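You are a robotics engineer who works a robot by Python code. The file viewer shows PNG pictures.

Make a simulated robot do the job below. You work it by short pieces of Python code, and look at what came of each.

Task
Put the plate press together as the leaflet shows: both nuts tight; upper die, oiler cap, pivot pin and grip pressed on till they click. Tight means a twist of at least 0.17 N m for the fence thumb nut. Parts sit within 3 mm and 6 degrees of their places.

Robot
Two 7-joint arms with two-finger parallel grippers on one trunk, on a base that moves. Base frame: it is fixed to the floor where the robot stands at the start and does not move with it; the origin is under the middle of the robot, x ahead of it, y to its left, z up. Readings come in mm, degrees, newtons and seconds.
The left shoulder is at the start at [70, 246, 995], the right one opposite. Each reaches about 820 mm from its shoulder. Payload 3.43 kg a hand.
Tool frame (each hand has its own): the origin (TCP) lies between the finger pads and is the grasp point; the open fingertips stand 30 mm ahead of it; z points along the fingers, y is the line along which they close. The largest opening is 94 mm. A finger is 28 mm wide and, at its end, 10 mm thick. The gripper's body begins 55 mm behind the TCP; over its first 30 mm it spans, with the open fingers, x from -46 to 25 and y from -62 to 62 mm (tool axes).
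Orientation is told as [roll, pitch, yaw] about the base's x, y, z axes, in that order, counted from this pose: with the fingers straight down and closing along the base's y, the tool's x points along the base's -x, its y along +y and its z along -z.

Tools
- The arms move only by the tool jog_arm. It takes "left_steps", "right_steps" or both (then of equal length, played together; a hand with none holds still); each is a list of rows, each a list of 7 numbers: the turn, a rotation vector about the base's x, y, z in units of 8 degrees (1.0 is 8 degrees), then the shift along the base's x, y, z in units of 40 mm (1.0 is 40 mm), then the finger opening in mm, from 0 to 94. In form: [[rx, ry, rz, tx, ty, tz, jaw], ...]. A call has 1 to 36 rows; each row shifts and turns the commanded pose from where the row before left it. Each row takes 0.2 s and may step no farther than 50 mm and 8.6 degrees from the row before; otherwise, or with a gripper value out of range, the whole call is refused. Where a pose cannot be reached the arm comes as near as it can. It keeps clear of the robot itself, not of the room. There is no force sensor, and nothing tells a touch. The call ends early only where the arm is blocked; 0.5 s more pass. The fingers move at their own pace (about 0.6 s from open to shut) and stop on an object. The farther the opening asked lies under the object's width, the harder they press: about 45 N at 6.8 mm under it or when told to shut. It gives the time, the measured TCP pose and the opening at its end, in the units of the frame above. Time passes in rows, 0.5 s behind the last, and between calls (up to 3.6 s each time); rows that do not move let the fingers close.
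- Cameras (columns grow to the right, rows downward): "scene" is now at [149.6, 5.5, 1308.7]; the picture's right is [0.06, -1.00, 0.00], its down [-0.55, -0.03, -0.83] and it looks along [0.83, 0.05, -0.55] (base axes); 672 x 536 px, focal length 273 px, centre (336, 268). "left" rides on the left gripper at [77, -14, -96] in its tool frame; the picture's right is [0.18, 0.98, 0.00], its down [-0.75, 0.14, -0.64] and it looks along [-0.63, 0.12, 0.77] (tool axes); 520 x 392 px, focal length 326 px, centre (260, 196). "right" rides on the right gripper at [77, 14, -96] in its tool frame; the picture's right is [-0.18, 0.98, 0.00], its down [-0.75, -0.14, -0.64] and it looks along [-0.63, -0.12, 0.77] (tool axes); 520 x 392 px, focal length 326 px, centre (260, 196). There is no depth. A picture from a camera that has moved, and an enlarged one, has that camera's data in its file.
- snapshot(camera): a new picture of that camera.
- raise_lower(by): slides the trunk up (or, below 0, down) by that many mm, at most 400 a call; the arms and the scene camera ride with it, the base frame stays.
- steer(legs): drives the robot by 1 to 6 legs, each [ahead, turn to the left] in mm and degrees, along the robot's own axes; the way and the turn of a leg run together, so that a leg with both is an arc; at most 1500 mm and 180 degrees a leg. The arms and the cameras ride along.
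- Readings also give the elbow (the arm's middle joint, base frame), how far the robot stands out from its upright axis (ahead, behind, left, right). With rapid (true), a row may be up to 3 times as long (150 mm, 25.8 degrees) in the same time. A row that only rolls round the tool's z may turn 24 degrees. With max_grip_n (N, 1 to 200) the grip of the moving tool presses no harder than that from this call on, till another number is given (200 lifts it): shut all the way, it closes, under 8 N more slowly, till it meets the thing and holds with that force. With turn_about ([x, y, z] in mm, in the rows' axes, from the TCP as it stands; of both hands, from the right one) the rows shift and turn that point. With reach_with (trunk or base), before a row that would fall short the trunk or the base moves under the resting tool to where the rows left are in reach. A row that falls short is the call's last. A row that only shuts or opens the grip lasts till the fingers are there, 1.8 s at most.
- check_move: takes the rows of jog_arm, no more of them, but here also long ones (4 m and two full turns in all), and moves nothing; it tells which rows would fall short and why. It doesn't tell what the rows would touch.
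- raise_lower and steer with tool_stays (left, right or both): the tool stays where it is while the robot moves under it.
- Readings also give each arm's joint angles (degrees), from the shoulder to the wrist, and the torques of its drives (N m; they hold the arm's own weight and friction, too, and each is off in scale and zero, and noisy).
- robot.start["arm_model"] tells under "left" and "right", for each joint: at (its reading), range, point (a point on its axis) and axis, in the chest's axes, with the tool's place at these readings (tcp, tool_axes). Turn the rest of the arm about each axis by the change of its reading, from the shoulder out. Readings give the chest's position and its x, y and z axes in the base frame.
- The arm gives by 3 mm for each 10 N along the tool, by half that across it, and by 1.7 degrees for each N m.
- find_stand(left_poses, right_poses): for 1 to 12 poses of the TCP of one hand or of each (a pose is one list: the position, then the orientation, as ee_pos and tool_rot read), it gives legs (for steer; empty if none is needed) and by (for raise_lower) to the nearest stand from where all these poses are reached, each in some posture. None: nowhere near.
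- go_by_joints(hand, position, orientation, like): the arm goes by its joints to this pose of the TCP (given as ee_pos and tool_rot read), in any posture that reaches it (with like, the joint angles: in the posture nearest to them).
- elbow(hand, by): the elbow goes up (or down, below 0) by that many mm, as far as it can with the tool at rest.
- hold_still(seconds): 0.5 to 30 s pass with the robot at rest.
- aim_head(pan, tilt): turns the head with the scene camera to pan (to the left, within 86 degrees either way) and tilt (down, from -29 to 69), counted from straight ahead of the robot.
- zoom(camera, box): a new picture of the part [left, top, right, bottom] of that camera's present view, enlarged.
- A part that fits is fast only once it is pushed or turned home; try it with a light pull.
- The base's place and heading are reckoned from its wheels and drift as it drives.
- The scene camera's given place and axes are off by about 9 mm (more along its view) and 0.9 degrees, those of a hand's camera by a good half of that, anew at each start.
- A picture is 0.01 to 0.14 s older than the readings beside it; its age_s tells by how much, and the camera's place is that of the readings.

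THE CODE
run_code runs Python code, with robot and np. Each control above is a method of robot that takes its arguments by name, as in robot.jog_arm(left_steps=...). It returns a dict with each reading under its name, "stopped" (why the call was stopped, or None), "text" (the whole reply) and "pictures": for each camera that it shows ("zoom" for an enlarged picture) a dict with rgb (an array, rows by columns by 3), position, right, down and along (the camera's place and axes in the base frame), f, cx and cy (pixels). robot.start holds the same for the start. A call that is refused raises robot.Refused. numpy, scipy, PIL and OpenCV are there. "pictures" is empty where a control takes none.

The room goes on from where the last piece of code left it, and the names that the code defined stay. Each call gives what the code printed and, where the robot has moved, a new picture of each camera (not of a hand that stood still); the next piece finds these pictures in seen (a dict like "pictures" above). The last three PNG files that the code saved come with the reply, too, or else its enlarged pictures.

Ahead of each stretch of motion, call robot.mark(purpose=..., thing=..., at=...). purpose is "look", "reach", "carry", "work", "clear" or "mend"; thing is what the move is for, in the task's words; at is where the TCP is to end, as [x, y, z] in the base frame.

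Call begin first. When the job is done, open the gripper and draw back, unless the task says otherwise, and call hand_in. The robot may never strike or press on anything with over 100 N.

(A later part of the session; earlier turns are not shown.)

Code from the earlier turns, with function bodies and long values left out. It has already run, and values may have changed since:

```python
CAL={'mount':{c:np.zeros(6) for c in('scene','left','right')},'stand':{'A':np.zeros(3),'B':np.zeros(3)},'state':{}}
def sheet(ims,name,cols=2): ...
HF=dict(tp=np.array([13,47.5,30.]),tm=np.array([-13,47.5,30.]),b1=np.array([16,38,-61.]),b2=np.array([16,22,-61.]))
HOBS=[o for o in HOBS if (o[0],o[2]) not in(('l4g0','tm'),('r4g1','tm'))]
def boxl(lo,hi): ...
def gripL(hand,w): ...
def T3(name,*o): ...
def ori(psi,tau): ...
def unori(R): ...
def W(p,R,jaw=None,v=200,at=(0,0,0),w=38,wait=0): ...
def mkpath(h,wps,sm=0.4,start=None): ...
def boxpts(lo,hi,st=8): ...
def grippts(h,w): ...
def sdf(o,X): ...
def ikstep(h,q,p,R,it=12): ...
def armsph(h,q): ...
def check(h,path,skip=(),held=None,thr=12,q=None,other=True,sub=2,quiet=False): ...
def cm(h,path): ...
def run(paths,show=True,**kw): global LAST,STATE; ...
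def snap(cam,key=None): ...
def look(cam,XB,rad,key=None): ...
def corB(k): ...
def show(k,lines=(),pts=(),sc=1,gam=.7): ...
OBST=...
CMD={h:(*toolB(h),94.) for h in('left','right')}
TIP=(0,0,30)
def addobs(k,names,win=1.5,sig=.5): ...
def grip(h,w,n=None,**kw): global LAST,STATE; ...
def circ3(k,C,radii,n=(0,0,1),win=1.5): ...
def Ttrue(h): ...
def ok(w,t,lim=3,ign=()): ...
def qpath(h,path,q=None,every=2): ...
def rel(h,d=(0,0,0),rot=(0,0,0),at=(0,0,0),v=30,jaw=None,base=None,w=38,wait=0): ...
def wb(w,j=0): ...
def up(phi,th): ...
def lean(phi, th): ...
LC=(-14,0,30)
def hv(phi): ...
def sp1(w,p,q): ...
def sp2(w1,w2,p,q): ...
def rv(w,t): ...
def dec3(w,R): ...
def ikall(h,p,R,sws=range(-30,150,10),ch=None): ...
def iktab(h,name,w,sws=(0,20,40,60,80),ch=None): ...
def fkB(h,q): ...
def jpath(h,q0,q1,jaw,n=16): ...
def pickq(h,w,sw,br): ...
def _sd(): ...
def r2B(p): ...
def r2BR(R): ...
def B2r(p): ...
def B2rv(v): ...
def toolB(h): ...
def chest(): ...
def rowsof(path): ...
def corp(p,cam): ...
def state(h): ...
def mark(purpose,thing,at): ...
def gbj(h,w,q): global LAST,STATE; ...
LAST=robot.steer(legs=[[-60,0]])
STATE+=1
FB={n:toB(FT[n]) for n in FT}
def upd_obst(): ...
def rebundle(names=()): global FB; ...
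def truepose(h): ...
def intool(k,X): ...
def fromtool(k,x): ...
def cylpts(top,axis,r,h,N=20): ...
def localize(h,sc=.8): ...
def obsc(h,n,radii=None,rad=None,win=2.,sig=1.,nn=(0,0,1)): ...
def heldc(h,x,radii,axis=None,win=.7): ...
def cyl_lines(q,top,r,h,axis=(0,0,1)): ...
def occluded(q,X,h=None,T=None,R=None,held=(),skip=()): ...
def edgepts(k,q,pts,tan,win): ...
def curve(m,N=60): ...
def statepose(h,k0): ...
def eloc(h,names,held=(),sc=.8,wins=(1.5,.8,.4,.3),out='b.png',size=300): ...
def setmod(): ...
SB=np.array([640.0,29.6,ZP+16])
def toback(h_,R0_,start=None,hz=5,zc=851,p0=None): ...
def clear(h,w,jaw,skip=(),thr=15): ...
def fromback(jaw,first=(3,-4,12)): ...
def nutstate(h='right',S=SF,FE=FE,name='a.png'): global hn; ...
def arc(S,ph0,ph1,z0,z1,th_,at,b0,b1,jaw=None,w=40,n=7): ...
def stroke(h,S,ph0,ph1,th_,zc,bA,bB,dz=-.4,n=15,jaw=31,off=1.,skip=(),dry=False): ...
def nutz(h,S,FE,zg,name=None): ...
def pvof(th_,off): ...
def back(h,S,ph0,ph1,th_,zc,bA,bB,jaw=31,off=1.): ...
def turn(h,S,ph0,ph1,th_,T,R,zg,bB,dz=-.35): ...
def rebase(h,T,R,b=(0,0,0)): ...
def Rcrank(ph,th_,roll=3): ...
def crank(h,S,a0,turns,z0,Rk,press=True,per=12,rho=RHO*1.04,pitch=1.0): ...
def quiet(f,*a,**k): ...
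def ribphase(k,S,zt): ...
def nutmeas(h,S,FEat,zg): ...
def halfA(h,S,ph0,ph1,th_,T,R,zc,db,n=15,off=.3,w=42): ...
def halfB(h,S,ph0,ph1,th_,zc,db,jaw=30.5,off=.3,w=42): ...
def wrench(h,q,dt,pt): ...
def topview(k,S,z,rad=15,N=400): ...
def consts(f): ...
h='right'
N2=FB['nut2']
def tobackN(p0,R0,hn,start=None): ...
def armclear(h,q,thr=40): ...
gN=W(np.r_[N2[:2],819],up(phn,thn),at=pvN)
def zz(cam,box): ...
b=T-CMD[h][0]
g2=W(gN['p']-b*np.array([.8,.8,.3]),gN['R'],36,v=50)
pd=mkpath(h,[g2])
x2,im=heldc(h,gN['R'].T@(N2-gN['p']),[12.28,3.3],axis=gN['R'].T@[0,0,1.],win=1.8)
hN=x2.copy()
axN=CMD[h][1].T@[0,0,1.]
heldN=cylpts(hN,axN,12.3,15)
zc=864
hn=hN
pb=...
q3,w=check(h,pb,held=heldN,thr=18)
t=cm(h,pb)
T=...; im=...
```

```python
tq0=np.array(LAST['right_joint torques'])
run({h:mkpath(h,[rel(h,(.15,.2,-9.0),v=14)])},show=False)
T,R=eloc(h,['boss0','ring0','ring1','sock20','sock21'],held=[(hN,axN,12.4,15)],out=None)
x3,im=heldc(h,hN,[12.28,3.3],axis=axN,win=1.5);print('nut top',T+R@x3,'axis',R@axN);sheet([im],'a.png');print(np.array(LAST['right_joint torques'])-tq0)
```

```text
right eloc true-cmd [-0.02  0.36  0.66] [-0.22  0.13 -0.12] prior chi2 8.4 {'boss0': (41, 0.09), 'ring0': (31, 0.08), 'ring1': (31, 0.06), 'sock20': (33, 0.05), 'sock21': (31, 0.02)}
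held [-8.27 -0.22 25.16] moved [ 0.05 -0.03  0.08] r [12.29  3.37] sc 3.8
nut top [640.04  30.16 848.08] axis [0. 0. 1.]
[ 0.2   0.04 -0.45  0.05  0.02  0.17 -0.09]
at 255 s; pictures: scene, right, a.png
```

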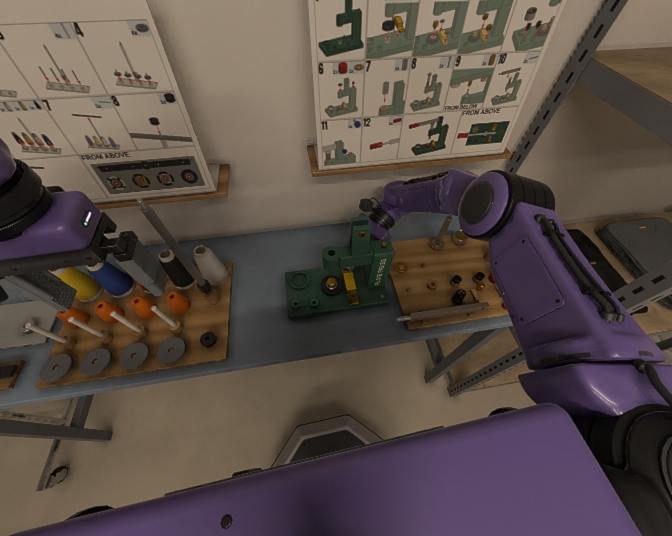

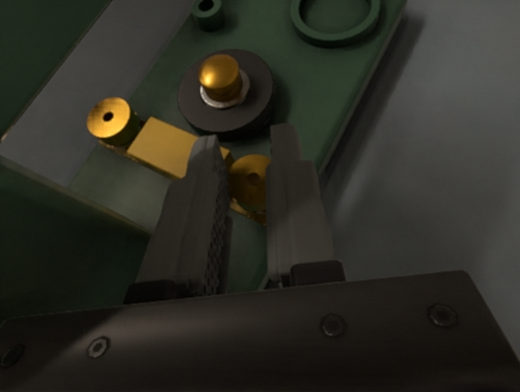

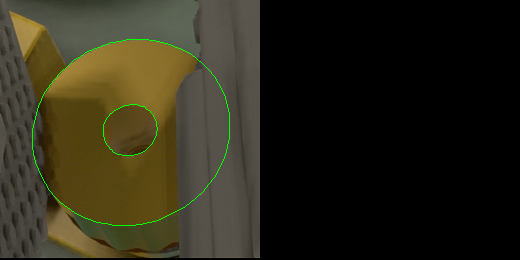

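```python
_chest0=globals().get('_chest0',chest)
DCH=np.zeros(3)
def chest():
    c,Rc=_chest0();return c+DCH,Rc
print([(j['range']) for j in robot.start['arm_model']['left']['joints']] if isinstance(robot.start['arm_model']['left'],dict) and 'joints' in robot.start['arm_model']['left'] else robot.start['arm_model']['left'])
for th_ in (50,58,66,70,74):
    row=[]
    for ph in range(40,135,5):
        w_=W(np.r_[SB[:2],838.5],up(ph,th_),at=pvof(th_,-.5));c_=clear('left',w_,30,skip=('studB','washB','fenceBlk','fenceP'),thr=20)
        row.append('%d:%s'%(ph,('%.0f%s-%s'%(c_[0][0],c_[0][1][0][:2],c_[0][1][1][:5])) if c_ else '-'))
    print(th_,' '.join(row))
```

```text
{'at': [169.6, 36.26, 29.77, 113.71, -9.14, -93.98, 66.27], 'range': [[-66.0, 170.0], [-23.0, 147.0], [-147.0, 147.0], [2.0, 144.0], [-164.0, 164.0], [-164.0, 164.0], [-172.0, 172.0]], 'point': [[69.9, 177.1, 0.1], [69.9, 246.3, 0.1], [82.5, 297.6, 69.0], [138.9, 405.6, 233.7], [236.3, 352.2, 235.6], [411.8, 214.7, 190.6], [411.8, 214.7, 135.6]], 'axis': [[0.0, -1.0, 0.0], [-0.9836, 0.0, 0.1804], [-0.1455, -0.5914, -0.7932], [0.3958, 0.7, -0.5945], [-0.7717, 0.6044, 0.1978], [-0.7929, -0.3485, 0.4999], [-0.0003, 0.0001, 1.0]], 'slides': [False, False, False, False, False, False, False], 'tcp': [411.9, 214.7, 0.6], 'tool_axes': [[-1.0, 0.0, -0.0003], [0.0, 1.0, -0.0001], [0.0003, -0.0001, -1.0]]}
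50 40:13ti-dring 45:13ti-dring 50:13ti-dring 55:12bo-guide 60:7bo-guide 65:2bo-guide 70:-2bo-guide 75:-4bo-guide 80:-7bo-guide 85:-10bo-guide 90:-12bo-guide 95:-12bo-guide 100:-15bo-guide 105:-17bo-guide 110:-16bo-guide 115:-17bo-guide 120:-18bo-guide 125:-17bo-guide 130:-18bo-guide
58 40:3wr-wall 45:13ti-dring 50:13ti-dring 55:14ti-dring 60:14ti-dring 65:12bo-guide 70:7bo-guide 75:4bo-guide 80:1bo-guide 85:0bo-guide 90:-1bo-guide 95:-4bo-guide 100:-4bo-guide 105:-5bo-guide 110:-7bo-guide 115:-8bo-guide 120:-8bo-guide 125:-8bo-guide 130:-8bo-guide
66 40:-9wr-wall 45:2wr-wall 50:13ti-dring 55:14ti-dring 60:13fi-dring 65:13fi-dring 70:12fi-dring 75:12fi-dring 80:13fi-dring 85:11bo-guide 90:9bo-guide 95:8bo-guide 100:6bo-guide 105:6bo-guide 110:5bo-guide 115:3bo-guide 120:3bo-guide 125:2bo-guide 130:2bo-guide
70 40:-14wr-wall 45:-2wr-wall 50:10wr-wall 55:13fi-dring 60:12fi-dring 65:12fi-dring 70:11fi-dring 75:11fi-dring 80:11fi-dring 85:10fi-ldieP 90:8fi-ldieP 95:7fi-ldieP 100:6fi-ldieP 105:6fi-ldieP 110:8fi-ldieP 115:8fi-ldieP 120:9fi-ldieP 125:6ca-guide 130:5ca-guide
74 40:-19wr-wall 45:-6wr-wall 50:7wr-wall 55:12fi-dring 60:11fi-dring 65:10fi-dring 70:10fi-dring 75:10fi-dring 80:7co-ring 85:5co-ring 90:5co-ring 95:4fi-ldieP 100:3fi-ldieP 105:3fi-ldieP 110:5fi-ldieP 115:5fi-ldieP 120:5fi-ldieP 125:6fi-ldieP 130:6ca-guide
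at 255 s; pictures: none, as the robot has not moved
```

```python
for dz in (0,-70,-130,-200):
    DCH[:]=[0,0,dz];print('dz',dz)
    for ph in (52,60,70,90,110,124):
        w_=W(np.r_[SB[:2],838.5],up(ph,69),at=pvof(69,-.5));out=[]
        for s,q,m in ikall('left',w_['p'],w_['R'],[0,20,40,60]):
            if q[5]<0 and abs(q[2])<130: out.append('%d:%s m%.0f %s'%(s,' '.join('%d'%x for x in q),m,[(a,c) for a,b,c in armclear('left',q,25)][:1]))
        print(' ',ph,' | '.join(out))
DCH[:]=0
```

```text
dz 0
  52 
  60 
  70 0:87 -19 0 36 100 -94 79 m3 [] | 20:86 -12 17 36 77 -87 80 m10 [] | 40:82 -6 35 36 55 -82 82 m16 [(19.1, 'mast')] | 60:78 -2 54 36 33 -79 87 m21 [(7.3, 'mast')]
  90 0:102 -20 4 69 114 -73 55 m3 [] | 20:100 -8 19 69 92 -60 52 m15 [] | 40:94 2 35 69 67 -49 55 m25 [(6.0, 'mast')] | 60:86 11 52 69 38 -41 65 m34 [(-3.9, 'mast')]
  110 20:106 -9 21 86 126 -51 24 m14 [] | 40:99 3 34 86 112 -36 14 m26 [] | 60:89 14 49 86 96 -22 6 m37 [(24.9, 'mast')]
  124 20:109 -13 22 94 156 -54 9 m7 [] | 40:101 0 34 94 150 -43 -9 m13 [] | 60:91 12 48 94 149 -33 -31 m15 []
dz -70
  52 
  60 0:88 -20 0 26 101 -110 95 m3 [] | 20:88 -15 18 26 79 -105 95 m8 [] | 40:85 -10 37 26 57 -101 97 m12 [] | 60:82 -7 56 26 37 -99 100 m15 [(19.5, 'mast')]
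  70 0:102 -19 4 51 100 -93 79 m4 [] | 20:100 -10 21 51 77 -84 79 m13 [] | 40:95 -2 38 51 54 -77 83 m21 [(4.1, 'mast')] | 60:88 4 56 51 30 -74 90 m27 [(-11.1, 'mast')]
  90 0:115 -18 8 78 112 -73 59 m4 [] | 20:111 -5 22 78 90 -59 56 m17 [] | 40:104 5 37 78 65 -46 59 m29 [(3.4, 'mast')] | 60:95 15 54 78 34 -37 72 m38 [(-10.1, 'mast')]
  110 0:123 -21 13 95 138 -62 40 m2 [] | 20:118 -6 24 95 124 -47 27 m17 [] | 40:110 7 37 95 112 -32 15 m30 [] | 60:99 18 52 95 100 -16 4 m41 [(23.2, 'mast')]
  124 20:121 -9 27 102 156 -49 9 m8 [] | 40:112 4 38 102 154 -38 -12 m9 [] | 60:100 16 51 102 160 -29 -40 m3 []
dz -130
  52 
  60 0:101 -19 4 39 101 -109 95 m3 [] | 20:100 -12 22 39 78 -102 95 m10 [] | 40:96 -6 40 39 56 -97 97 m16 [(14.9, 'mast')] | 60:90 -1 58 39 35 -95 102 m21 [(1.0, 'mast')]
  70 0:112 -18 7 58 100 -94 82 m5 [] | 20:109 -8 23 58 77 -84 82 m15 [] | 40:103 0 40 58 53 -76 87 m24 [(-0.1, 'mast')] | 60:95 7 58 58 30 -72 95 m30 [(-18.6, 'mast')]
  90 0:124 -17 11 83 110 -73 63 m6 [] | 20:120 -3 25 83 88 -58 61 m19 [] | 40:112 8 39 83 63 -45 65 m31 [(5.3, 'mast')] | 60:102 17 56 83 30 -36 80 m41 [(-11.4, 'mast')]
  110 0:133 -18 17 99 133 -59 45 m4 [] | 20:127 -3 27 99 120 -43 32 m19 [] | 40:118 9 39 99 109 -27 20 m33 [] | 60:106 21 54 99 98 -11 8 m44 []
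  124 0:138 -21 22 107 156 -53 31 m2 [] | 20:130 -5 30 107 154 -42 10 m10 [] | 40:120 7 41 107 157 -32 -15 m6 [] | 60:107 19 55 107 172 -26 -50 m-8 []
dz -200
  52 0:94 -20 1 13 113 -131 122 m2 [] | 20:93 -18 21 13 91 -128 121 m5 [] | 40:92 -16 40 13 70 -126 121 m7 [] | 60:90 -14 60 13 50 -125 123 m8 []
  60 0:111 -18 7 44 102 -112 100 m4 [] | 20:109 -10 25 44 79 -103 99 m12 [] | 40:105 -4 42 44 57 -98 102 m19 [(10.8, 'mast')] | 60:98 0 60 44 36 -95 108 m24 [(-4.8, 'mast')]
  70 0:121 -16 10 62 100 -97 88 m6 [] | 20:118 -6 26 62 77 -86 88 m17 [(24.5, 'mast')] | 40:111 2 42 62 53 -78 93 m26 [(-2.3, 'mast')] | 60:103 9 60 62 30 -73 101 m32 [(-21.2, 'mast')]
  90 0:134 -14 14 86 106 -73 71 m8 [] | 20:129 -1 27 86 84 -58 69 m22 [] | 40:121 10 41 86 58 -45 75 m34 [(7.4, 'mast')] | 60:109 19 58 86 25 -37 91 m43 [(-9.3, 'mast')]
  110 0:144 -15 20 102 126 -55 53 m8 [] | 20:137 0 30 102 112 -38 41 m23 [] | 40:127 13 42 102 98 -22 32 m36 [] | 60:113 23 58 102 69 -5 39 m41 []
  124 0:149 -16 25 110 148 -46 37 m6 [] | 20:140 -1 34 110 149 -34 13 m14 [] | 40:129 11 45 110 161 -24 -19 m2 [] | 60:115 22 59 110 -168 -21 -65 m-5 []
at 255 s; pictures: none, as the robot has not moved
```

```python
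print(LAST['right_joint angles'])
CUP=FB['cup'];RING=np.array([623.89,155.38,828.95]);print(CUP)
for th_ in (25,36):
  for ph in (165,180,200,220):
    w_=W(np.r_[CUP[:2],822],up(ph,th_),at=pvof(th_,-6));print(th_,ph,clear(h,w_,54,skip=('cup','tray'),thr=25));iktab(h,'',w_,sws=(0,20,40,60))
for th_ in (25,36):
  for ph in (130,155,180):
    w_=W(np.r_[RING[:2],832],up(ph,th_),at=pvof(th_,-6));print('place',th_,ph,clear(h,w_,54,skip=('ring','plate'),thr=25));iktab(h,'',w_,sws=(0,20,40,60))
```

```text
[96.7, 11.8, 15.4, 51.5, 61.3, -104.7, 74.8]
[ 696.11 -321.23  835.34]
25 165 [(12.7, ('body', 'ram')), (18.7, ('fing', 'ram')), (18.7, ('fing', 'ramring'))]
 
   0:123 22 -14 86 24 -12 153 | 20:125 36 -1 86 -47 -16 -146 | 40:123 51 13 86 -73 -30 -128 | 60:111 64 37 86 -85 -45 -123
   0:123 22 -14 86 -161 12 -33 | 20:125 36 -1 86 124 16 25 | 40:123 51 13 86 91 30 36 | 60:111 64 37 86 71 44 32
25 180 [(15.8, ('fing', 'ramring')), (15.9, ('tip', 'ramring')), (16.7, ('body', 'ram'))]
 
   0:123 24 -15 84 45 -19 120 | 20:125 38 -2 84 -16 -16 167 | 40:123 52 13 84 -57 -26 -161 | 60:111 65 37 84 -74 -40 -150
   0:123 24 -15 84 -144 19 -68 | 20:125 38 -2 84 155 16 -21 | 40:123 52 13 84 109 26 5 | 60:111 65 37 84 84 40 8
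25 200 [(12.4, ('tip', 'ramring')), (18.3, ('body', 'ram')), (18.6, ('fing', 'ramring'))]
 
   0:121 27 -15 79 51 -32 102 | 20:123 40 -2 79 10 -26 126 | 40:121 54 14 79 -29 -30 155 | 60:109 66 39 79 -54 -41 172*
   0:121 27 -15 79 -145 32 -93 | 20:123 40 -2 79 177 26 -66* | 40:121 54 14 79 134 30 -40 | 60:109 66 39 79 103 41 -29
25 220 [(8.3, ('tip', 'ramring')), (16.9, ('tip', 'ram')), (17.4, ('fing', 'ram'))]
 
   0:117 29 -14 72 50 -46 92 | 20:119 41 0 72 19 -41 107 | 40:117 54 17 72 -12 -42 126 | 60:104 64 44 72 -37 -50 141
   0:117 29 -14 72 -153 46 -111 | 20:119 41 0 72 177 41 -94* | 40:117 54 17 72 145 42 -76 | 60:104 64 44 72 116 50 -64
36 165 [(12.7, ('body', 'ram')), (16.2, ('fing', 'ramring')), (18.7, ('fing', 'ram'))]
 
   0:124 22 -15 94 147 -11 30 | 20:127 38 -4 94 -142 -11 -55 | 40:126 53 9 94 -117 -23 -90 | 60:115 68 31 94 -113 -36 -103
   0:124 22 -15 94 -38 11 -155 | 20:127 38 -4 94 31 11 118 | 40:126 53 9 94 50 23 78 | 60:115 68 31 94 47 36 57
36 180 [(14.3, ('fing', 'ramring')), (15.5, ('tip', 'ramring')), (17.5, ('body', 'ram'))]
 
   0:124 26 -16 91 107 -19 57 | 20:128 41 -5 91 107 -4 35 | 40:128 56 7 91 -97 -11 -130 | 60:117 70 29 91 -98 -26 -137
   0:124 26 -16 91 -82 19 -131 | 20:128 41 -5 91 -74 4 -146 | 40:128 56 7 91 76 11 43 | 60:117 70 29 91 67 26 28
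36 200 [(12.8, ('tip', 'ramring')), (19.2, ('fing', 'ramring')), (20.3, ('fing', 'ram'))]
 
   0:122 29 -17 84 82 -33 70 | 20:126 44 -5 84 48 -21 84 | 40:125 58 8 84 -10 -17 126 | 60:113 71 33 84 -53 -26 160
   0:122 29 -17 84 -114 33 -126 | 20:126 44 -5 84 -142 21 -106 | 40:125 58 8 84 160 17 -61 | 60:113 71 33 84 113 26 -33
36 220 [(-3.2, ('wrist', 'shelf')), (11.9, ('tip', 'ramring')), (18.2, ('tip', 'ram'))]
 
   0:117 33 -16 74 69 -50 75 | 20:120 45 -2 74 39 -41 85 | 40:118 58 14 74 6 -38 104 | 60:103 69 43 74 -24 -42 124
   0:117 33 -16 74 -137 50 -131 | 20:120 45 -2 74 -161 41 -115 | 40:118 58 14 74 166 38 -95* | 60:103 69 43 74 133 42 -78
place 25 130 [(14.4, ('tip', 'dringP')), (24.9, ('body', 'guide'))]
 
   20:118 -19 31 79 -42 -63 -35 | 40:109 -8 44 79 -56 -76 -25 | 60:98 0 58 79 -67 -91 -19
   20:118 -19 31 79 103 63 110 | 40:109 -8 44 79 80 76 110 | 60:98 0 58 79 58 91 105
place 25 155 [(17.0, ('body', 'guide')), (19.9, ('tip', 'dringP')), (21.4, ('fing', 'dringP'))]
 
   20:121 -16 32 89 -58 -49 -52 | 40:112 -4 44 89 -71 -64 -44 | 60:100 4 57 89 -80 -80 -40
   20:121 -16 32 89 95 49 102 | 40:112 -4 44 89 73 64 100 | 60:100 4 57 89 53 80 93
place 25 180 [(11.8, ('body', 'guide')), (17.9, ('fing', 'guide')), (24.1, ('fing', 'dringP'))]
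 
   20:123 -12 31 95 -73 -34 -70 | 40:114 0 42 95 -83 -51 -65 | 60:102 10 56 95 -90 -67 -64
   20:123 -12 31 95 88 34 91 | 40:114 0 42 95 69 51 87 | 60:102 10 56 95 52 67 78
place 36 130 [(17.2, ('tip', 'dringP'))]
 
   40:107 -14 44 77 -60 -87 -15 | 60:96 -5 57 77 -69 -102 -9
   40:107 -14 44 77 68 87 113 | 60:96 -5 57 77 46 102 106
place 36 155 [(19.9, ('tip', 'dringP')), (20.8, ('fing', 'dringP')), (21.6, ('body', 'guide'))]
 
   20:121 -20 33 91 -71 -56 -33 | 40:111 -8 44 91 -80 -73 -29 | 60:99 1 56 91 -88 -89 -27
   20:121 -20 33 91 78 56 116 | 40:111 -8 44 91 58 73 110 | 60:99 1 56 91 39 89 99
place 36 180 [(11.9, ('body', 'guide')), (17.8, ('fing', 'guide')), (21.6, ('fing', 'dringP'))]
 
   20:124 -14 32 101 -98 -41 -40 | 40:114 -1 42 101 -101 -57 -44 | 60:101 9 54 101 -105 -72 -48
   20:124 -14 32 101 59 41 118 | 40:114 -1 42 101 47 57 105 | 60:101 9 54 101 33 72 91
at 255 s; pictures: none, as the robot has not moved
```

```python
p,R,j=CMD[h];zc=850
OBST['nutB']=('c',640,29.6,12.3,833,848.3)
wps=[W(p,R,29,wait=.35),W(p+[3,-4,12],R,29,v=50),W([663,20,zc+2],up(299,60),32,at=LC,v=100),W([684,18,zc+3],up(285,60),36,at=LC,v=160),W([686,-5,zc+6],up(268,60),36,at=LC,v=160),W([662,-70,zc+10],up(260,58),40,at=LC,v=170),W([615,-150,872],up(245,52),48,at=LC,v=170),W([612,-215,878],up(225,44),56,at=LC,v=170)]
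pa=mkpath(h,wps);pa=[pa[0]]+[(x[0],x[1],max(29.,x[2])) for x in pa[1:]]
q1,w=check(h,pa,thr=16);t=cm(h,pa)
thc=25;phc=184;pvC=pvof(thc,4)
gC=W(np.r_[CUP[:2],822],up(phc,thc),at=pvC);print(clear(h,gC,56,skip=('cup',),thr=25))
wpre=W(np.r_[CUP[:2],822]+[-22,-2,36],up(phc,thc),at=pvC)
for sw in (35,45):
    qpre=pickq(h,wpre,sw,1);print(qpre);pj,qs=jpath(h,q1,qpre,56);check(h,pj,qs=qs,thr=25);print([ (x[0]+x[1]@np.array(TIP)).round().tolist() for x in pj[::4]])
```

```text
right 19 rows; ik err 0.1 q [145.  35. -22. 111.  76. -40.  48.] elbow [ 349. -275. 1337.] | close: [((0.8, 4), ('tip', 'nutB')), ((1.0, 1), ('tip', 'fenceBlk')), ((7.7, 2), ('fing', 'nutB')), ((8.9, 5), ('fore', 'ledge')), ((9.0, 13), ('tip', 'column')), ((9.8, 12), ('fing', 'column')), ((11.5, 1), ('tip', 'studB')), ((12.8, 1), ('tip', 'washB')), ((13.0, 2), ('body', 'column')), ((14.0, 2), ('tip', 'fenceP')), ((14.4, 11), ('wrist', 'ram'))]
every row is in reach
[(9.9, ('tip', 'tray')), (13.9, ('tip', 'ramring')), (16.4, ('fing', 'ramring'))]
[139.63  50.44  -2.36  93.76 122.1   23.61  -5.81]
right 16 rows; ik err 0.0 q [140.  50.  -2.  94. 122.  24.  -6.] elbow [ 338. -324. 1285.] | close: [((-6.8, 7), ('tip', 'ram')), ((2.8, 8), ('fing', 'ram')), ((24.7, 14), ('tip', 'cup')), ((24.8, 14), ('cam', 'ledge'))]
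[[619.0, -208.0, 888.0], [672.0, -253.0, 887.0], [696.0, -295.0, 882.0], [696.0, -322.0, 872.0], [683.0, -323.0, 864.0]]
[139.42  58.19   4.13  93.76 104.99  30.46   1.09]
right 16 rows; ik err 0.0 q [139.  58.   4.  94. 105.  30.   1.] elbow [ 320. -345. 1262.] | close: [((-7.7, 9), ('tip', 'ram')), ((-3.1, 10), ('fing', 'ram')), ((24.8, 14), ('cam', 'ledge'))]
[[619.0, -208.0, 888.0], [671.0, -245.0, 883.0], [697.0, -283.0, 878.0], [699.0, -312.0, 870.0], [683.0, -323.0, 864.0]]
at 255 s; pictures: scene
```

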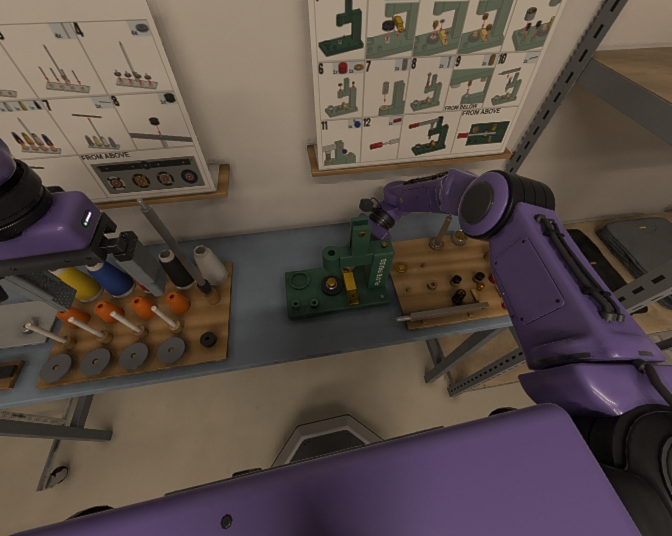

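```python
wps=[W(p,R,29,wait=.35),W(p+[1.5,-2,13],R,29,v=45,wait=.1),W([663,20,zc+5],up(298,60),32,at=LC,v=100),W([685,18,zc+5],up(285,60),34,at=LC,v=160),W([688,-5,zc+6],up(268,60),34,at=LC,v=160),W([668,-68,zc+10],up(259,58),34,at=LC,v=170),W([625,-125,872],up(246,52),34,at=LC,v=170),W([590,-170,880],up(232,46),34,at=LC,v=170)]
pa=mkpath(h,wps);pa=[pa[0]]+[(x[0],x[1],max(29.,x[2])) for x in pa[1:]]
q1,w=check(h,pa,thr=16);t=cm(h,pa)
BD1=np.array([559.5,-248.7,836.7]);BD2=np.array([559,-312.5,836.7]);thd=36;pvD=pvof(thd,0)
for phd in (170,185):
  wpre=W(np.r_[BD1[:2],826.5]+[-3,0,24],up(phd,thd),at=pvD);iktab(h,'',wpre,sws=(0,20,40,60))
  for sw in (15,30):
    qpre=pickq(h,wpre,sw,1);print(qpre);pj,qs=jpath(h,q1,qpre,34);check(h,pj,qs=qs,thr=25);print([ (x[0]+x[1]@np.array(TIP)).round().tolist() for x in pj[::4]])
```

```text
right 17 rows; ik err 0.2 q [147.  36. -20. 117.  75. -40.  42.] elbow [ 344. -277. 1341.] | close: [((1.0, 1), ('tip', 'fenceBlk')), ((1.1, 4), ('tip', 'nutB')), ((7.7, 2), ('fing', 'nutB')), ((8.3, 5), ('fore', 'ledge')), ((11.5, 1), ('tip', 'studB')), ((12.8, 1), ('tip', 'washB')), ((13.0, 2), ('body', 'column')), ((13.8, 13), ('tip', 'column')), ((14.0, 1), ('tip', 'fenceP')), ((14.0, 12), ('fing', 'column')), ((14.3, 11), ('wrist', 'ram'))]
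every row is in reach
 
   0:142 17 -22 132 169 -34 12* | 20:150 35 -20 132 -169 -31 -24* | 40:160 53 -21 132 -148 -35 -58
   0:142 17 -22 132 -28 34 175* | 20:150 35 -20 132 -5 31 139 | 40:160 53 -21 132 13 35 103
[148.72  31.29 -20.36 132.55 -11.33  31.06 149.18]
right 16 rows; ik err 0.0 q [149.  31. -20. 133. -11.  31. 149.] elbow [ 344. -259. 1357.] | close: [((-8.4, 11), ('fing', 'spring')), ((-8.4, 11), ('tip', 'spring')), ((-3.5, 8), ('tip', 'bd1')), ((2.1, 10), ('tip', 'blk1')), ((11.7, 7), ('fing', 'bd1')), ((12.1, 8), ('tip', 'tray')), ((17.0, 7), ('tip', 'ldieH')), ((18.3, 9), ('fing', 'blk1')), ((19.2, 13), ('tip', 'die')), ((21.1, 8), ('fing', 'lever')), ((22.1, 14), ('tip', 'bd2')), ((23.8, 8), ('tip', 'lever')), ((24.2, 8), ('tip', 'bench'))]
[[596.0, -162.0, 890.0], [552.0, -188.0, 848.0], [534.0, -224.0, 830.0], [542.0, -250.0, 835.0], [568.0, -251.0, 859.0]]
[155.03  44.83 -20.11 132.55   5.33  32.43 120.92]
right 16 rows; ik err 0.0 q [155.  45. -20. 133.   5.  32. 121.] elbow [ 305. -312. 1332.] | close: [((-2.2, 9), ('tip', 'bd1')), ((4.3, 12), ('fing', 'spring')), ((6.3, 12), ('tip', 'spring')), ((11.6, 8), ('fing', 'bd1')), ((14.5, 12), ('tip', 'blk1')), ((16.3, 9), ('tip', 'tray')), ((16.3, 10), ('tip', 'ldieH')), ((23.2, 10), ('fing', 'blk1'))]
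[[596.0, -162.0, 890.0], [563.0, -185.0, 855.0], [547.0, -212.0, 837.0], [550.0, -237.0, 838.0], [568.0, -251.0, 859.0]]
 
   0:143 21 -26 129 142 -33 19 | 20:153 38 -25 129 160 -22 -17 | 40:166 55 -28 129 -158 -20 -73 | 60:11 108 134 129 -129 -30 -109
   0:143 21 -26 129 -54 33 -177* | 20:153 38 -25 129 -30 22 151 | 40:166 55 -28 129 11 20 96 | 60:11 108 134 129 35 30 54
[150.95  34.28 -25.32 129.88 -38.88  24.44 161.52]
right 16 rows; ik err 0.0 q [151.  34. -25. 130. -39.  24. 162.] elbow [ 331. -274. 1354.] | close: [((-12.6, 9), ('tip', 'spring')), ((-9.5, 12), ('fing', 'spring')), ((-2.2, 7), ('tip', 'bd1')), ((1.2, 8), ('tip', 'blk1')), ((7.0, 12), ('tip', 'die')), ((11.7, 8), ('fing', 'lever')), ((11.7, 10), ('tip', 'tray')), ((12.5, 13), ('tip', 'bd2')), ((13.2, 6), ('fing', 'bd1')), ((14.7, 8), ('tip', 'lever')), ((17.6, 11), ('fing', 'die')), ((18.2, 8), ('fing', 'blk1')), ((22.8, 12), ('fing', 'bd2')), ((23.4, 3), ('tip', 'ldieH')), ((23.8, 10), ('tip', 'bench'))]
[[596.0, -162.0, 890.0], [544.0, -196.0, 846.0], [526.0, -239.0, 829.0], [541.0, -263.0, 835.0], [568.0, -248.0, 859.0]]
[159.1   47.17 -26.08 129.88 -10.09  19.41 125.37]
right 16 rows; ik err 0.0 q [159.  47. -26. 130. -10.  19. 125.] elbow [ 288. -323. 1330.] | close: [((-2.2, 11), ('tip', 'spring')), ((-1.6, 11), ('fing', 'spring')), ((0.5, 9), ('tip', 'bd1')), ((15.8, 8), ('fing', 'bd1')), ((15.9, 11), ('tip', 'blk1')), ((20.3, 10), ('tip', 'tray'))]
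[[596.0, -162.0, 890.0], [559.0, -188.0, 859.0], [542.0, -217.0, 842.0], [547.0, -240.0, 841.0], [568.0, -248.0, 859.0]]
at 255 s; pictures: scene
```

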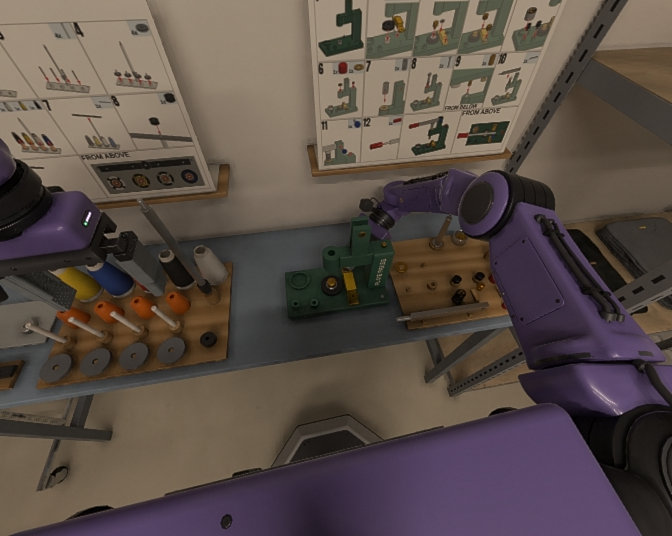

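```python
import itertools
def minclear(w,ign=()): 
    v=[(x[0],k) for k,x in w.items() if k not in ign and k[1] not in ign];return min(v) if v else (99,None)
res=[]
for phd,thd,sw in itertools.product((170,185,200),(15,25,32),(30,45,55)):
    wp_=W(np.r_[BD1[:2],826.5]+[-2,0,26],up(phd,thd),at=pvof(thd,2))
    try: qp=pickq(h,wp_,sw,1)
    except IndexError: continue
    pj,qs=jpath(h,q1,qp,34,n=10);q_,w_=quiet(check,h,pj,qs=qs,thr=25)
    res.append((np.abs(qp-q1).max().round(),phd,thd,sw,qp.round().tolist(),minclear(w_)))
for r_ in sorted(res,key=lambda x:x[0]): print(r_)
```

```text
(np.float64(48.0), 200, 25, 30, [158.0, 46.0, -22.0, 122.0, 114.0, 8.0, -2.0], (17.7, ('tip', 'bd1')))
(np.float64(53.0), 185, 25, 30, [157.0, 44.0, -20.0, 125.0, 61.0, 13.0, 64.0], (16.9, ('tip', 'bd1')))
(np.float64(62.0), 170, 25, 30, [155.0, 43.0, -16.0, 127.0, 49.0, 23.0, 87.0], (11.1, ('tip', 'bd1')))
(np.float64(62.0), 185, 32, 45, [169.0, 59.0, -27.0, 129.0, 39.0, 22.0, 68.0], (16.3, ('tip', 'bd1')))
(np.float64(62.0), 200, 25, 45, [167.0, 58.0, -23.0, 122.0, 88.0, 22.0, 8.0], (17.7, ('tip', 'bd1')))
(np.float64(63.0), 185, 15, 30, [153.0, 43.0, -13.0, 119.0, 103.0, 23.0, 21.0], (17.8, ('tip', 'bd1')))
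(np.float64(63.0), 200, 15, 30, [153.0, 43.0, -14.0, 118.0, 117.0, 23.0, -8.0], (16.9, ('tip', 'bd1')))
(np.float64(66.0), 170, 15, 30, [152.0, 42.0, -12.0, 120.0, 92.0, 26.0, 46.0], (17.3, ('tip', 'bd1')))
(np.float64(66.0), 185, 25, 45, [165.0, 57.0, -20.0, 125.0, 64.0, 27.0, 45.0], (17.8, ('tip', 'bd1')))
(np.float64(68.0), 185, 32, 30, [159.0, 46.0, -24.0, 129.0, 10.0, 15.0, 110.0], (5.4, ('tip', 'bd1')))
(np.float64(70.0), 170, 32, 30, [156.0, 44.0, -19.0, 131.0, 19.0, 27.0, 112.0], (0.7, ('tip', 'bd1')))
(np.float64(75.0), 170, 25, 45, [161.0, 56.0, -16.0, 127.0, 52.0, 35.0, 68.0], (13.7, ('tip', 'bd1')))
(np.float64(75.0), 170, 32, 45, [163.0, 57.0, -21.0, 131.0, 30.0, 36.0, 86.0], (6.6, ('tip', 'bd1')))
(np.float64(75.0), 200, 15, 45, [158.0, 57.0, -11.0, 118.0, 95.0, 36.0, -0.0], (16.5, ('tip', 'bd1')))
(np.float64(77.0), 185, 15, 45, [157.0, 56.0, -10.0, 119.0, 85.0, 37.0, 23.0], (17.4, ('tip', 'bd1')))
(np.float64(80.0), 170, 15, 45, [156.0, 55.0, -8.0, 120.0, 78.0, 41.0, 44.0], (16.6, ('tip', 'bd1')))
(np.float64(83.0), 170, 25, 55, [167.0, 65.0, -17.0, 127.0, 50.0, 44.0, 59.0], (14.9, ('tip', 'bd1')))
(np.float64(85.0), 200, 15, 55, [161.0, 66.0, -10.0, 118.0, 84.0, 45.0, -1.0], (16.0, ('tip', 'bd1')))
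(np.float64(86.0), 185, 15, 55, [160.0, 65.0, -9.0, 119.0, 76.0, 47.0, 21.0], (16.9, ('tip', 'bd1')))
(np.float64(90.0), 170, 15, 55, [158.0, 64.0, -6.0, 120.0, 70.0, 50.0, 40.0], (16.3, ('tip', 'bd1')))
(np.float64(120.0), 200, 32, 30, [161.0, 48.0, -27.0, 125.0, -45.0, 2.0, 156.0], (-7.7, ('tip', 'spring')))
at 255 s; pictures: none, as the robot has not moved
```

```python
wps=[W(p,R,29.5,wait=.35),W(p+[1.5,-2,13],R,29.5,v=45,wait=.1),W([663,20,zc+5],up(298,60),32,at=LC,v=100),W([685,18,zc+5],up(285,60),34,at=LC,v=160),W([688,-5,zc+6],up(268,60),34,at=LC,v=160),W([668,-68,zc+10],up(259,58),34,at=LC,v=170),W([630,-120,872],up(248,53),34,at=LC,v=170),W([605,-160,882],up(238,48),34,at=LC,v=170)]
pa=mkpath(h,wps);pa=[pa[0]]+[(x[0],x[1],max(29.5,x[2])) for x in pa[1:]]
q1,w=check(h,pa,thr=16);t=cm(h,pa)
DCH[:]=[0,0,-120];print(ikstep(h,q1,pa[-1][0],pa[-1][1],it=30));DCH[:]=0
if ok(w,t,lim=6,ign=('nutB','fenceBlk')):
    mark('clear','back thumb nut',pa[-1][0])
    run({h:pa[:5]},show=False)
    k=look(h,[640,29.6,846],24);q=corB(k);sheet([show(k,lines=cyl_lines(q,[640,29.6,848.3],12.3,15),sc=1.3)],'a.png')
    run({h:pa[4:]})
```

```text
right 16 rows; ik err 0.3 q [143.  35. -17. 111.  72. -46.  47.] elbow [ 359. -272. 1332.] | close: [((1.1, 1), ('tip', 'fenceBlk')), ((1.4, 4), ('tip', 'nutB')), ((7.8, 1), ('fing', 'nutB')), ((8.2, 5), ('fore', 'ledge')), ((11.8, 2), ('tip', 'studB')), ((12.9, 1), ('tip', 'washB')), ((13.0, 2), ('body', 'column')), ((13.7, 13), ('tip', 'column')), ((14.0, 1), ('tip', 'fenceP')), ((14.1, 1), ('fing', 'column')), ((14.6, 11), ('wrist', 'ram'))]
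every row is in reach
(array([161.29,  22.9 , -24.61, 115.96,  67.5 , -56.39,  67.6 ]), np.float64(0.021282171042020608))
t 260.1 chest z 1164.6
right cmd [ 598.1 -171.   912.5] [ 58. -48.  -0.] err cam [-0.4  2.2  0.2] ee [-0.5  2.6 -1.5] [ 0.1  0.1 -0.3] grip 33.8 q [142, 33, -18, 112, 76, -48, 46] elbow [ 364. -262. 1333.]
at 260 s; pictures: scene, right, a.png
```

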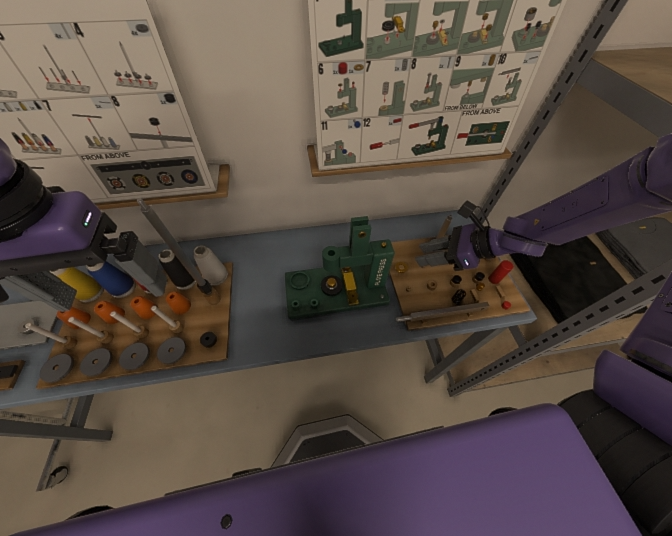

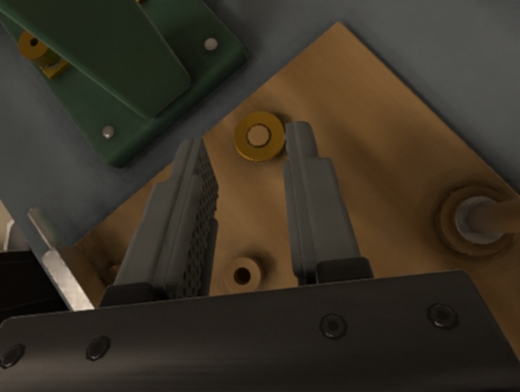

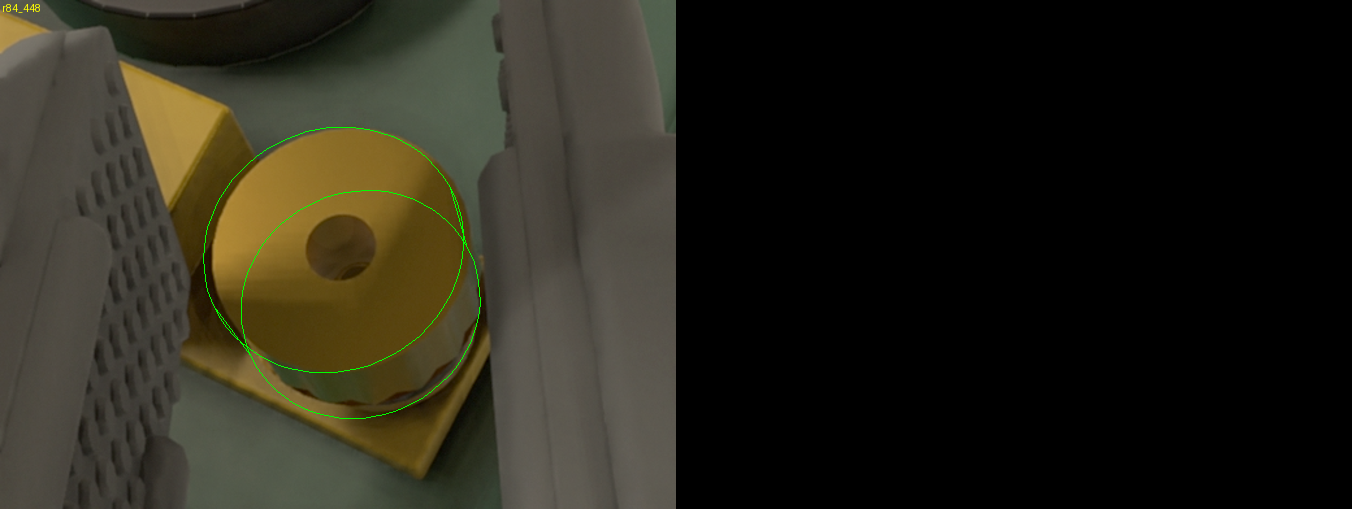

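```python
print(CAL['mount']);print(HF if not isinstance(HF,dict) else {k:np.round(v,1) for k,v in HF.items()});print([(o[0],o[1]) if not isinstance(o,str) else o for o in HOBS][:40])
hl='left';DCH[:]=[0,0,-130]
qL0=np.array(LAST['left_joint angles']);thb=69;pvB=pvof(thb,-.5)
wpreL=W(np.r_[SB[:2],840.5]+hv(112)*26+[0,0,14],up(112,thb),at=pvB);iktab(hl,'',wpreL,sws=(10,20,30,40))
for sw in (15,22,30):
    qpreL=pickq(hl,wpreL,sw,-1);pj,qs=jpath(hl,qL0,qpreL,60);check(hl,pj,qs=qs,thr=40,other=False);print([ (x[0]+x[1]@np.array(TIP)).round().tolist() for x in pj[::2]])
DCH[:]=0
k=snap('left');sheet([show(k,sc=2)],'a.png',cols=1)
```

```text
{'scene': array([-3.5 ,  3.94, 10.72,  0.39,  0.33, -0.65]), 'left': array([-2.78, -5.08, -9.57,  0.16,  0.23, -0.24]), 'right': array([ 3.93, -4.48,  1.8 , -0.16,  0.22, -0.01])}
{'tp': array([13.7, 47.6, 29.9]), 'tm': array([-13.6,  47.7,  29.9]), 'b1': array([ 24.8,  38.8, -64. ]), 'b2': array([ 24.8,  21.3, -64. ])}
[('l4g0', 'left'), ('l4g1', 'left'), ('l4g1', 'left'), ('r4g0', 'right'), ('r4g0', 'right'), ('r4g1', 'right'), ('l4h0', 'left'), ('l4h0', 'left'), ('l4h1', 'left'), ('l4h1', 'left'), ('r4h0', 'right'), ('r4h0', 'right'), ('r4h1', 'right'), ('r4h1', 'right'), ('s4g', 'right'), ('s4g', 'right'), ('s4g', 'right'), ('s4g', 'right'), ('s0f', 'left'), ('s0f', 'left'), ('s0f', 'left'), ('s0f', 'left'), ('s1f', 'left'), ('s1f', 'left'), ('s1f', 'left')]
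 
   10:135 -7 21 106 129 -51 36 | 20:132 0 26 106 123 -43 29 | 30:127 7 32 106 118 -35 22 | 40:122 14 38 106 114 -27 15
   10:135 -7 21 106 -78 51 -170 | 20:132 0 26 106 -79 43 -173* | 30:127 7 32 106 -79 35 -175* | 40:122 14 38 106 -79 27 -178*
left 16 rows; ik err 0.0 q [134.  -4.  24. 107. 126. -48.  33.] elbow [ 397.  364. 1215.] | close: [((-14.1, 13), ('fing', 'guide')), ((-14.1, 13), ('tip', 'guide')), ((-9.1, 13), ('tip', 'beam')), ((3.4, 14), ('fing', 'beam')), ((11.1, 16), ('body', 'guide')), ((11.3, 13), ('tip', 'cheeks')), ((14.5, 16), ('fing', 'ldieP')), ((14.5, 16), ('tip', 'ldieP')), ((15.4, 16), ('tip', 'fenceBlk')), ((21.7, 16), ('tip', 'dringP')), ((24.1, 16), ('fing', 'fenceBlk')), ((24.8, 16), ('tip', 'boss')), ((25.3, 16), ('fing', 'boss')), ((27.1, 16), ('fing', 'dringP')), ((27.7, 16), ('tip', 'nutB')), ((28.4, 16), ('tip', 'fenceP')), ((28.5, 14), ('fing', 'cheeks')), ((29.1, 8), ('wrist', 'mast')), ((30.1, 16), ('conn', 'ring')), ((32.5, 16), ('tip', 'plate')), ((33.4, 16), ('fing', 'nutF')), ((34.2, 16), ('conn', 'sock1')), ((34.5, 16), ('conn', 'sock2')), ((35.4, 16), ('tip', 'nutF')), ((36.3, 16), ('fing', 'fenceP')), ((37.0, 16), ('conn', 'plate')), ((39.0, 16), ('fing', 'plate')), ((39.1, 16), ('cam', 'guide')), ((39.5, 16), ('tip', 'washB')), ((39.8, 16), ('body', 'beam'))]
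[[443.0, 365.0, 1006.0], [407.0, 303.0, 995.0], [390.0, 241.0, 1001.0], [398.0, 180.0, 1013.0], [430.0, 126.0, 1019.0], [480.0, 84.0, 1008.0], [538.0, 57.0, 978.0], [592.0, 45.0, 929.0], [632.0, 49.0, 868.0]]
left 16 rows; ik err 0.0 q [131.   1.  28. 107. 123. -42.  28.] elbow [ 405.  389. 1206.] | close: [((-8.1, 13), ('tip', 'guide')), ((-7.3, 13), ('fing', 'guide')), ((-6.9, 13), ('tip', 'beam')), ((3.4, 15), ('fing', 'beam')), ((11.1, 16), ('body', 'guide')), ((12.5, 14), ('tip', 'cheeks')), ((14.5, 16), ('fing', 'ldieP')), ((14.5, 16), ('tip', 'ldieP')), ((15.4, 16), ('tip', 'fenceBlk')), ((21.7, 16), ('tip', 'dringP')), ((24.1, 16), ('fing', 'fenceBlk')), ((24.8, 16), ('tip', 'boss')), ((25.3, 16), ('fing', 'boss')), ((27.0, 9), ('wrist', 'mast')), ((27.1, 16), ('fing', 'dringP')), ((27.7, 16), ('tip', 'nutB')), ((28.4, 16), ('tip', 'fenceP')), ((29.8, 14), ('fing', 'cheeks')), ((30.1, 16), ('conn', 'ring')), ((32.5, 16), ('tip', 'plate')), ((33.4, 16), ('fing', 'nutF')), ((34.2, 16), ('conn', 'sock1')), ((34.5, 16), ('conn', 'sock2')), ((35.4, 16), ('tip', 'nutF')), ((36.3, 16), ('fing', 'fenceP')), ((37.0, 16), ('conn', 'plate')), ((39.0, 16), ('fing', 'plate')), ((39.1, 16), ('cam', 'guide')), ((39.5, 16), ('tip', 'washB')), ((39.8, 16), ('body', 'beam'))]
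[[443.0, 365.0, 1006.0], [409.0, 301.0, 996.0], [393.0, 237.0, 1004.0], [402.0, 177.0, 1018.0], [436.0, 124.0, 1025.0], [487.0, 83.0, 1016.0], [545.0, 57.0, 985.0], [596.0, 46.0, 934.0], [632.0, 49.0, 868.0]]
left 16 rows; ik err 0.0 q [128.   7.  32. 107. 119. -36.  23.] elbow [ 413.  417. 1193.] | close: [((-5.6, 15), ('fing', 'guide')), ((-3.8, 15), ('tip', 'beam')), ((-0.9, 13), ('tip', 'guide')), ((0.2, 15), ('fing', 'beam')), ((11.1, 16), ('body', 'guide')), ((14.5, 16), ('fing', 'ldieP')), ((14.5, 16), ('tip', 'ldieP')), ((15.0, 13), ('tip', 'cheeks')), ((15.4, 16), ('tip', 'fenceBlk')), ((21.7, 16), ('tip', 'dringP')), ((24.1, 16), ('fing', 'fenceBlk')), ((24.6, 9), ('wrist', 'mast')), ((24.8, 16), ('tip', 'boss')), ((25.3, 16), ('fing', 'boss')), ((26.5, 14), ('fing', 'cheeks')), ((27.1, 16), ('fing', 'dringP')), ((27.7, 16), ('tip', 'nutB')), ((28.4, 16), ('tip', 'fenceP')), ((30.1, 16), ('conn', 'ring')), ((32.5, 16), ('tip', 'plate')), ((33.4, 16), ('fing', 'nutF')), ((34.2, 16), ('conn', 'sock1')), ((34.5, 16), ('conn', 'sock2')), ((35.4, 16), ('tip', 'nutF')), ((36.3, 16), ('fing', 'fenceP')), ((37.0, 16), ('conn', 'plate')), ((37.4, 12), ('fore', 'mast')), ((39.0, 16), ('fing', 'plate')), ((39.1, 16), ('cam', 'guide')), ((39.5, 16), ('tip', 'washB')), ((39.8, 16), ('body', 'beam'))]
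[[443.0, 365.0, 1006.0], [411.0, 298.0, 997.0], [397.0, 233.0, 1007.0], [408.0, 172.0, 1023.0], [444.0, 121.0, 1033.0], [496.0, 82.0, 1025.0], [553.0, 58.0, 993.0], [602.0, 47.0, 939.0], [632.0, 49.0, 868.0]]
at 260 s; pictures: a.png
```

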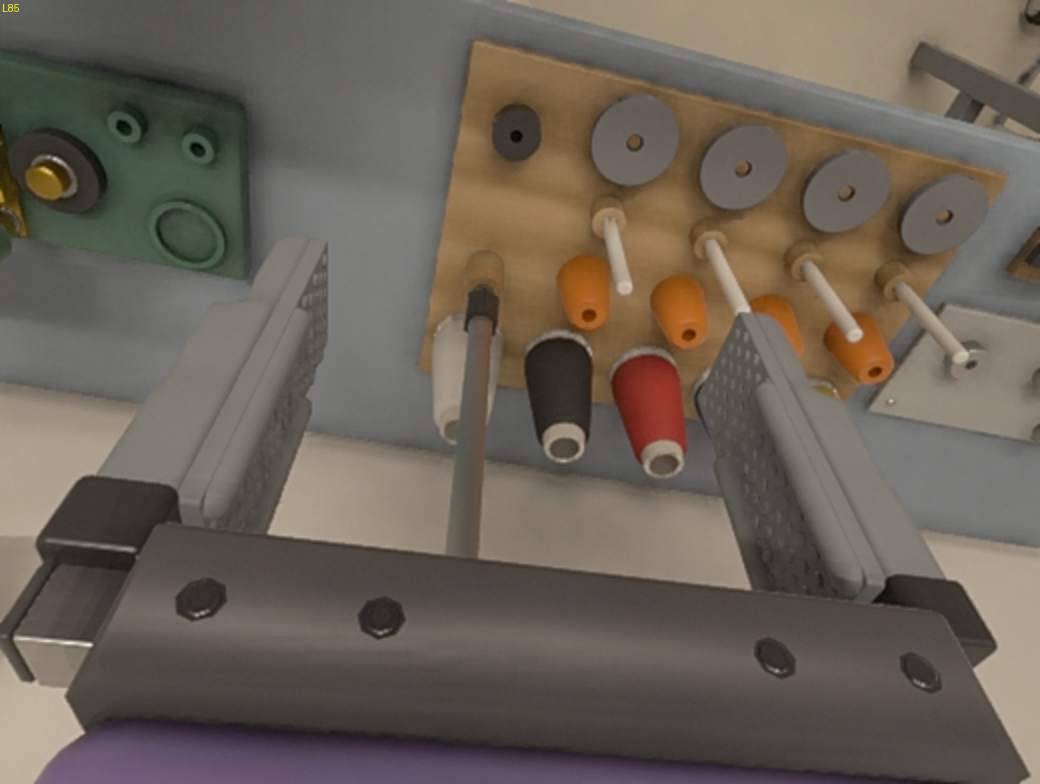

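```python
DCH[:]=[0,0,-130];res=[]
for tp,ph,th_ in [((615,150,890),118,60),((620,135,885),115,62),((625,125,880),112,65),((610,165,890),122,58),((630,140,880),115,64)]:
    wv=W(tp,up(ph,th_),at=TIP)
    for sw in (20,28):
        qv=pickq(hl,wv,sw,-1);pj,qs=jpath(hl,qL0,qv,50);q_,w_=quiet(check,hl,pj,qs=qs,thr=40,other=False)
        pi=mkpath(hl,[W(np.r_[SB[:2],840.5]+hv(112)*60+[0,0,22],up(112,68),36,at=pvB,v=120),W(np.r_[SB[:2],840.5]+hv(112)*18+[0,0,10],up(112,69),33,at=pvB,v=80)],start=wb(wv,50));q2_,w2_=quiet(check,hl,pi,q=qv,thr=40,other=False)
        print(tp,ph,th_,sw,qv.round(),sorted((v[0],k) for k,v in w_.items())[:2],'|',q2_.round(),sorted((v[0],k) for k,v in w2_.items())[:2])
DCH[:]=0
```

```text
(615, 150, 890) 118 60 20 [147.  11.  20. 120. 110. -34.  36.] [(23.2, ('tip', 'guide')), (25.4, ('wrist', 'mast'))] | [129.   3.  30. 105. 122. -39.  26.] [(4.8, ('body', 'guide')), (10.7, ('tip', 'ldieP'))]
(615, 150, 890) 118 60 28 [144.  18.  24. 120. 106. -27.  31.] [(25.3, ('wrist', 'mast')), (27.0, ('tip', 'guide'))] | [126.   8.  34. 105. 118. -34.  21.] [(4.8, ('body', 'guide')), (10.7, ('tip', 'ldieP'))]
(620, 135, 885) 115 62 20 [143.  10.  21. 117. 109. -38.  37.] [(13.4, ('tip', 'guide')), (19.7, ('wrist', 'mast'))] | [129.   2.  30. 105. 122. -40.  26.] [(4.8, ('body', 'guide')), (11.0, ('tip', 'ldieP'))]
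(620, 135, 885) 115 62 28 [140.  17.  25. 117. 104. -30.  33.] [(16.1, ('tip', 'guide')), (18.6, ('wrist', 'mast'))] | [126.   8.  34. 105. 118. -34.  21.] [(4.8, ('body', 'guide')), (11.0, ('tip', 'ldieP'))]
(625, 125, 880) 112 65 20 [139.   9.  20. 114. 108. -43.  38.] [(9.0, ('tip', 'guide')), (10.6, ('wrist', 'mast'))] | [130.   1.  29. 105. 123. -41.  27.] [(4.8, ('body', 'guide')), (10.6, ('tip', 'ldieP'))]
(625, 125, 880) 112 65 28 [137.  16.  25. 114. 102. -36.  35.] [(9.3, ('wrist', 'mast')), (10.0, ('tip', 'guide'))] | [126.   7.  34. 105. 119. -34.  22.] [(4.8, ('body', 'guide')), (10.6, ('tip', 'ldieP'))]
(610, 165, 890) 122 58 20 [150.  12.  19. 124. 115. -30.  32.] [(31.6, ('tip', 'guide')), (35.7, ('wrist', 'mast'))] | [129.   3.  30. 105. 121. -39.  26.] [(4.8, ('body', 'guide')), (10.7, ('tip', 'ldieP'))]
(610, 165, 890) 122 58 28 [147.  19.  23. 124. 113. -23.  25.] [(35.1, ('tip', 'guide')), (35.5, ('wrist', 'mast'))] | [125.   8.  35. 105. 118. -33.  20.] [(4.8, ('body', 'guide')), (10.7, ('tip', 'ldieP'))]
(630, 140, 880) 115 64 20 [141.  10.  19. 115. 110. -41.  36.] [(8.1, ('wrist', 'mast')), (18.3, ('tip', 'guide'))] | [130.   1.  29. 105. 122. -41.  27.] [(4.8, ('body', 'guide')), (9.7, ('wrist', 'mast'))]
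(630, 140, 880) 115 64 28 [138.  17.  24. 115. 104. -34.  33.] [(7.5, ('wrist', 'mast')), (18.6, ('tip', 'guide'))] | [126.   7.  34. 105. 119. -34.  22.] [(4.8, ('body', 'guide')), (9.7, ('wrist', 'mast'))]
at 260 s; pictures: none, as the robot has not moved
```

```python
wv=W((610,165,890),up(122,58),at=TIP)
mark('reach','back thumb nut',W(np.r_[SB[:2],840.5],up(112,69),at=pvB)['p'])
z0=LAST['chest position'][2]
r=robot.raise_lower(by=-130,tool_stays='right');LAST=r;STATE+=1;dz=r['chest position'][2]-z0;print(r['stopped'],dz)
CMD[hl]=(CMD[hl][0]+[0,0,dz],CMD[hl][1],CMD[hl][2]);state('right');state(hl)
qL0=np.array(LAST['left_joint angles']);qv=pickq(hl,wv,20,-1);pj,qs=jpath(hl,qL0,qv,94);q_,w=check(hl,pj,qs=qs,thr=40)
if minclear(w)[0]>12: gbj(hl,wv,qv)
```

```text
None -130.29999999999995
right cmd [ 598.1 -171.   912.5] [ 58. -48.  -0.] err cam [-0.2  2.2  0.6] ee [-0.2  2.7 -1.2] [ 0.1  0.1 -0.2] grip 33.8 q [162, 19, -26, 116, 71, -59, 68] elbow [ 303. -209. 1281.]
left cmd [ 447.   365.1 1035.2] [182.3  -0.1  -0. ] err cam [-2.2  0.4  1.1] ee [-3.9 -1.8  0.7] [ 0.1 -0.  -0.1] grip 94.1 q [170, 54, 42, 127, -11, -107, 87] elbow [ 217.  610. 1212.]
left 16 rows; ik err 0.0 q [150.  13.  19. 124. 114. -30.  32.] elbow [ 336.  445. 1266.] | close: [((32.5, 13), ('tip', 'guide')), ((35.6, 16), ('wrist', 'mast'))]
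t 265.6 None
left cmd [596.5 186.6 905.9] [302. -58.   0.] err cam [-0.4  0.5  0.4] ee [ 0.2 -0.  -0.5] [-0.3  0.2 -0.2] grip 94.1 q [149, 15, 20, 124, 113, -28, 30] elbow [ 339.  460. 1260.]
at 266 s; pictures: scene, left
```

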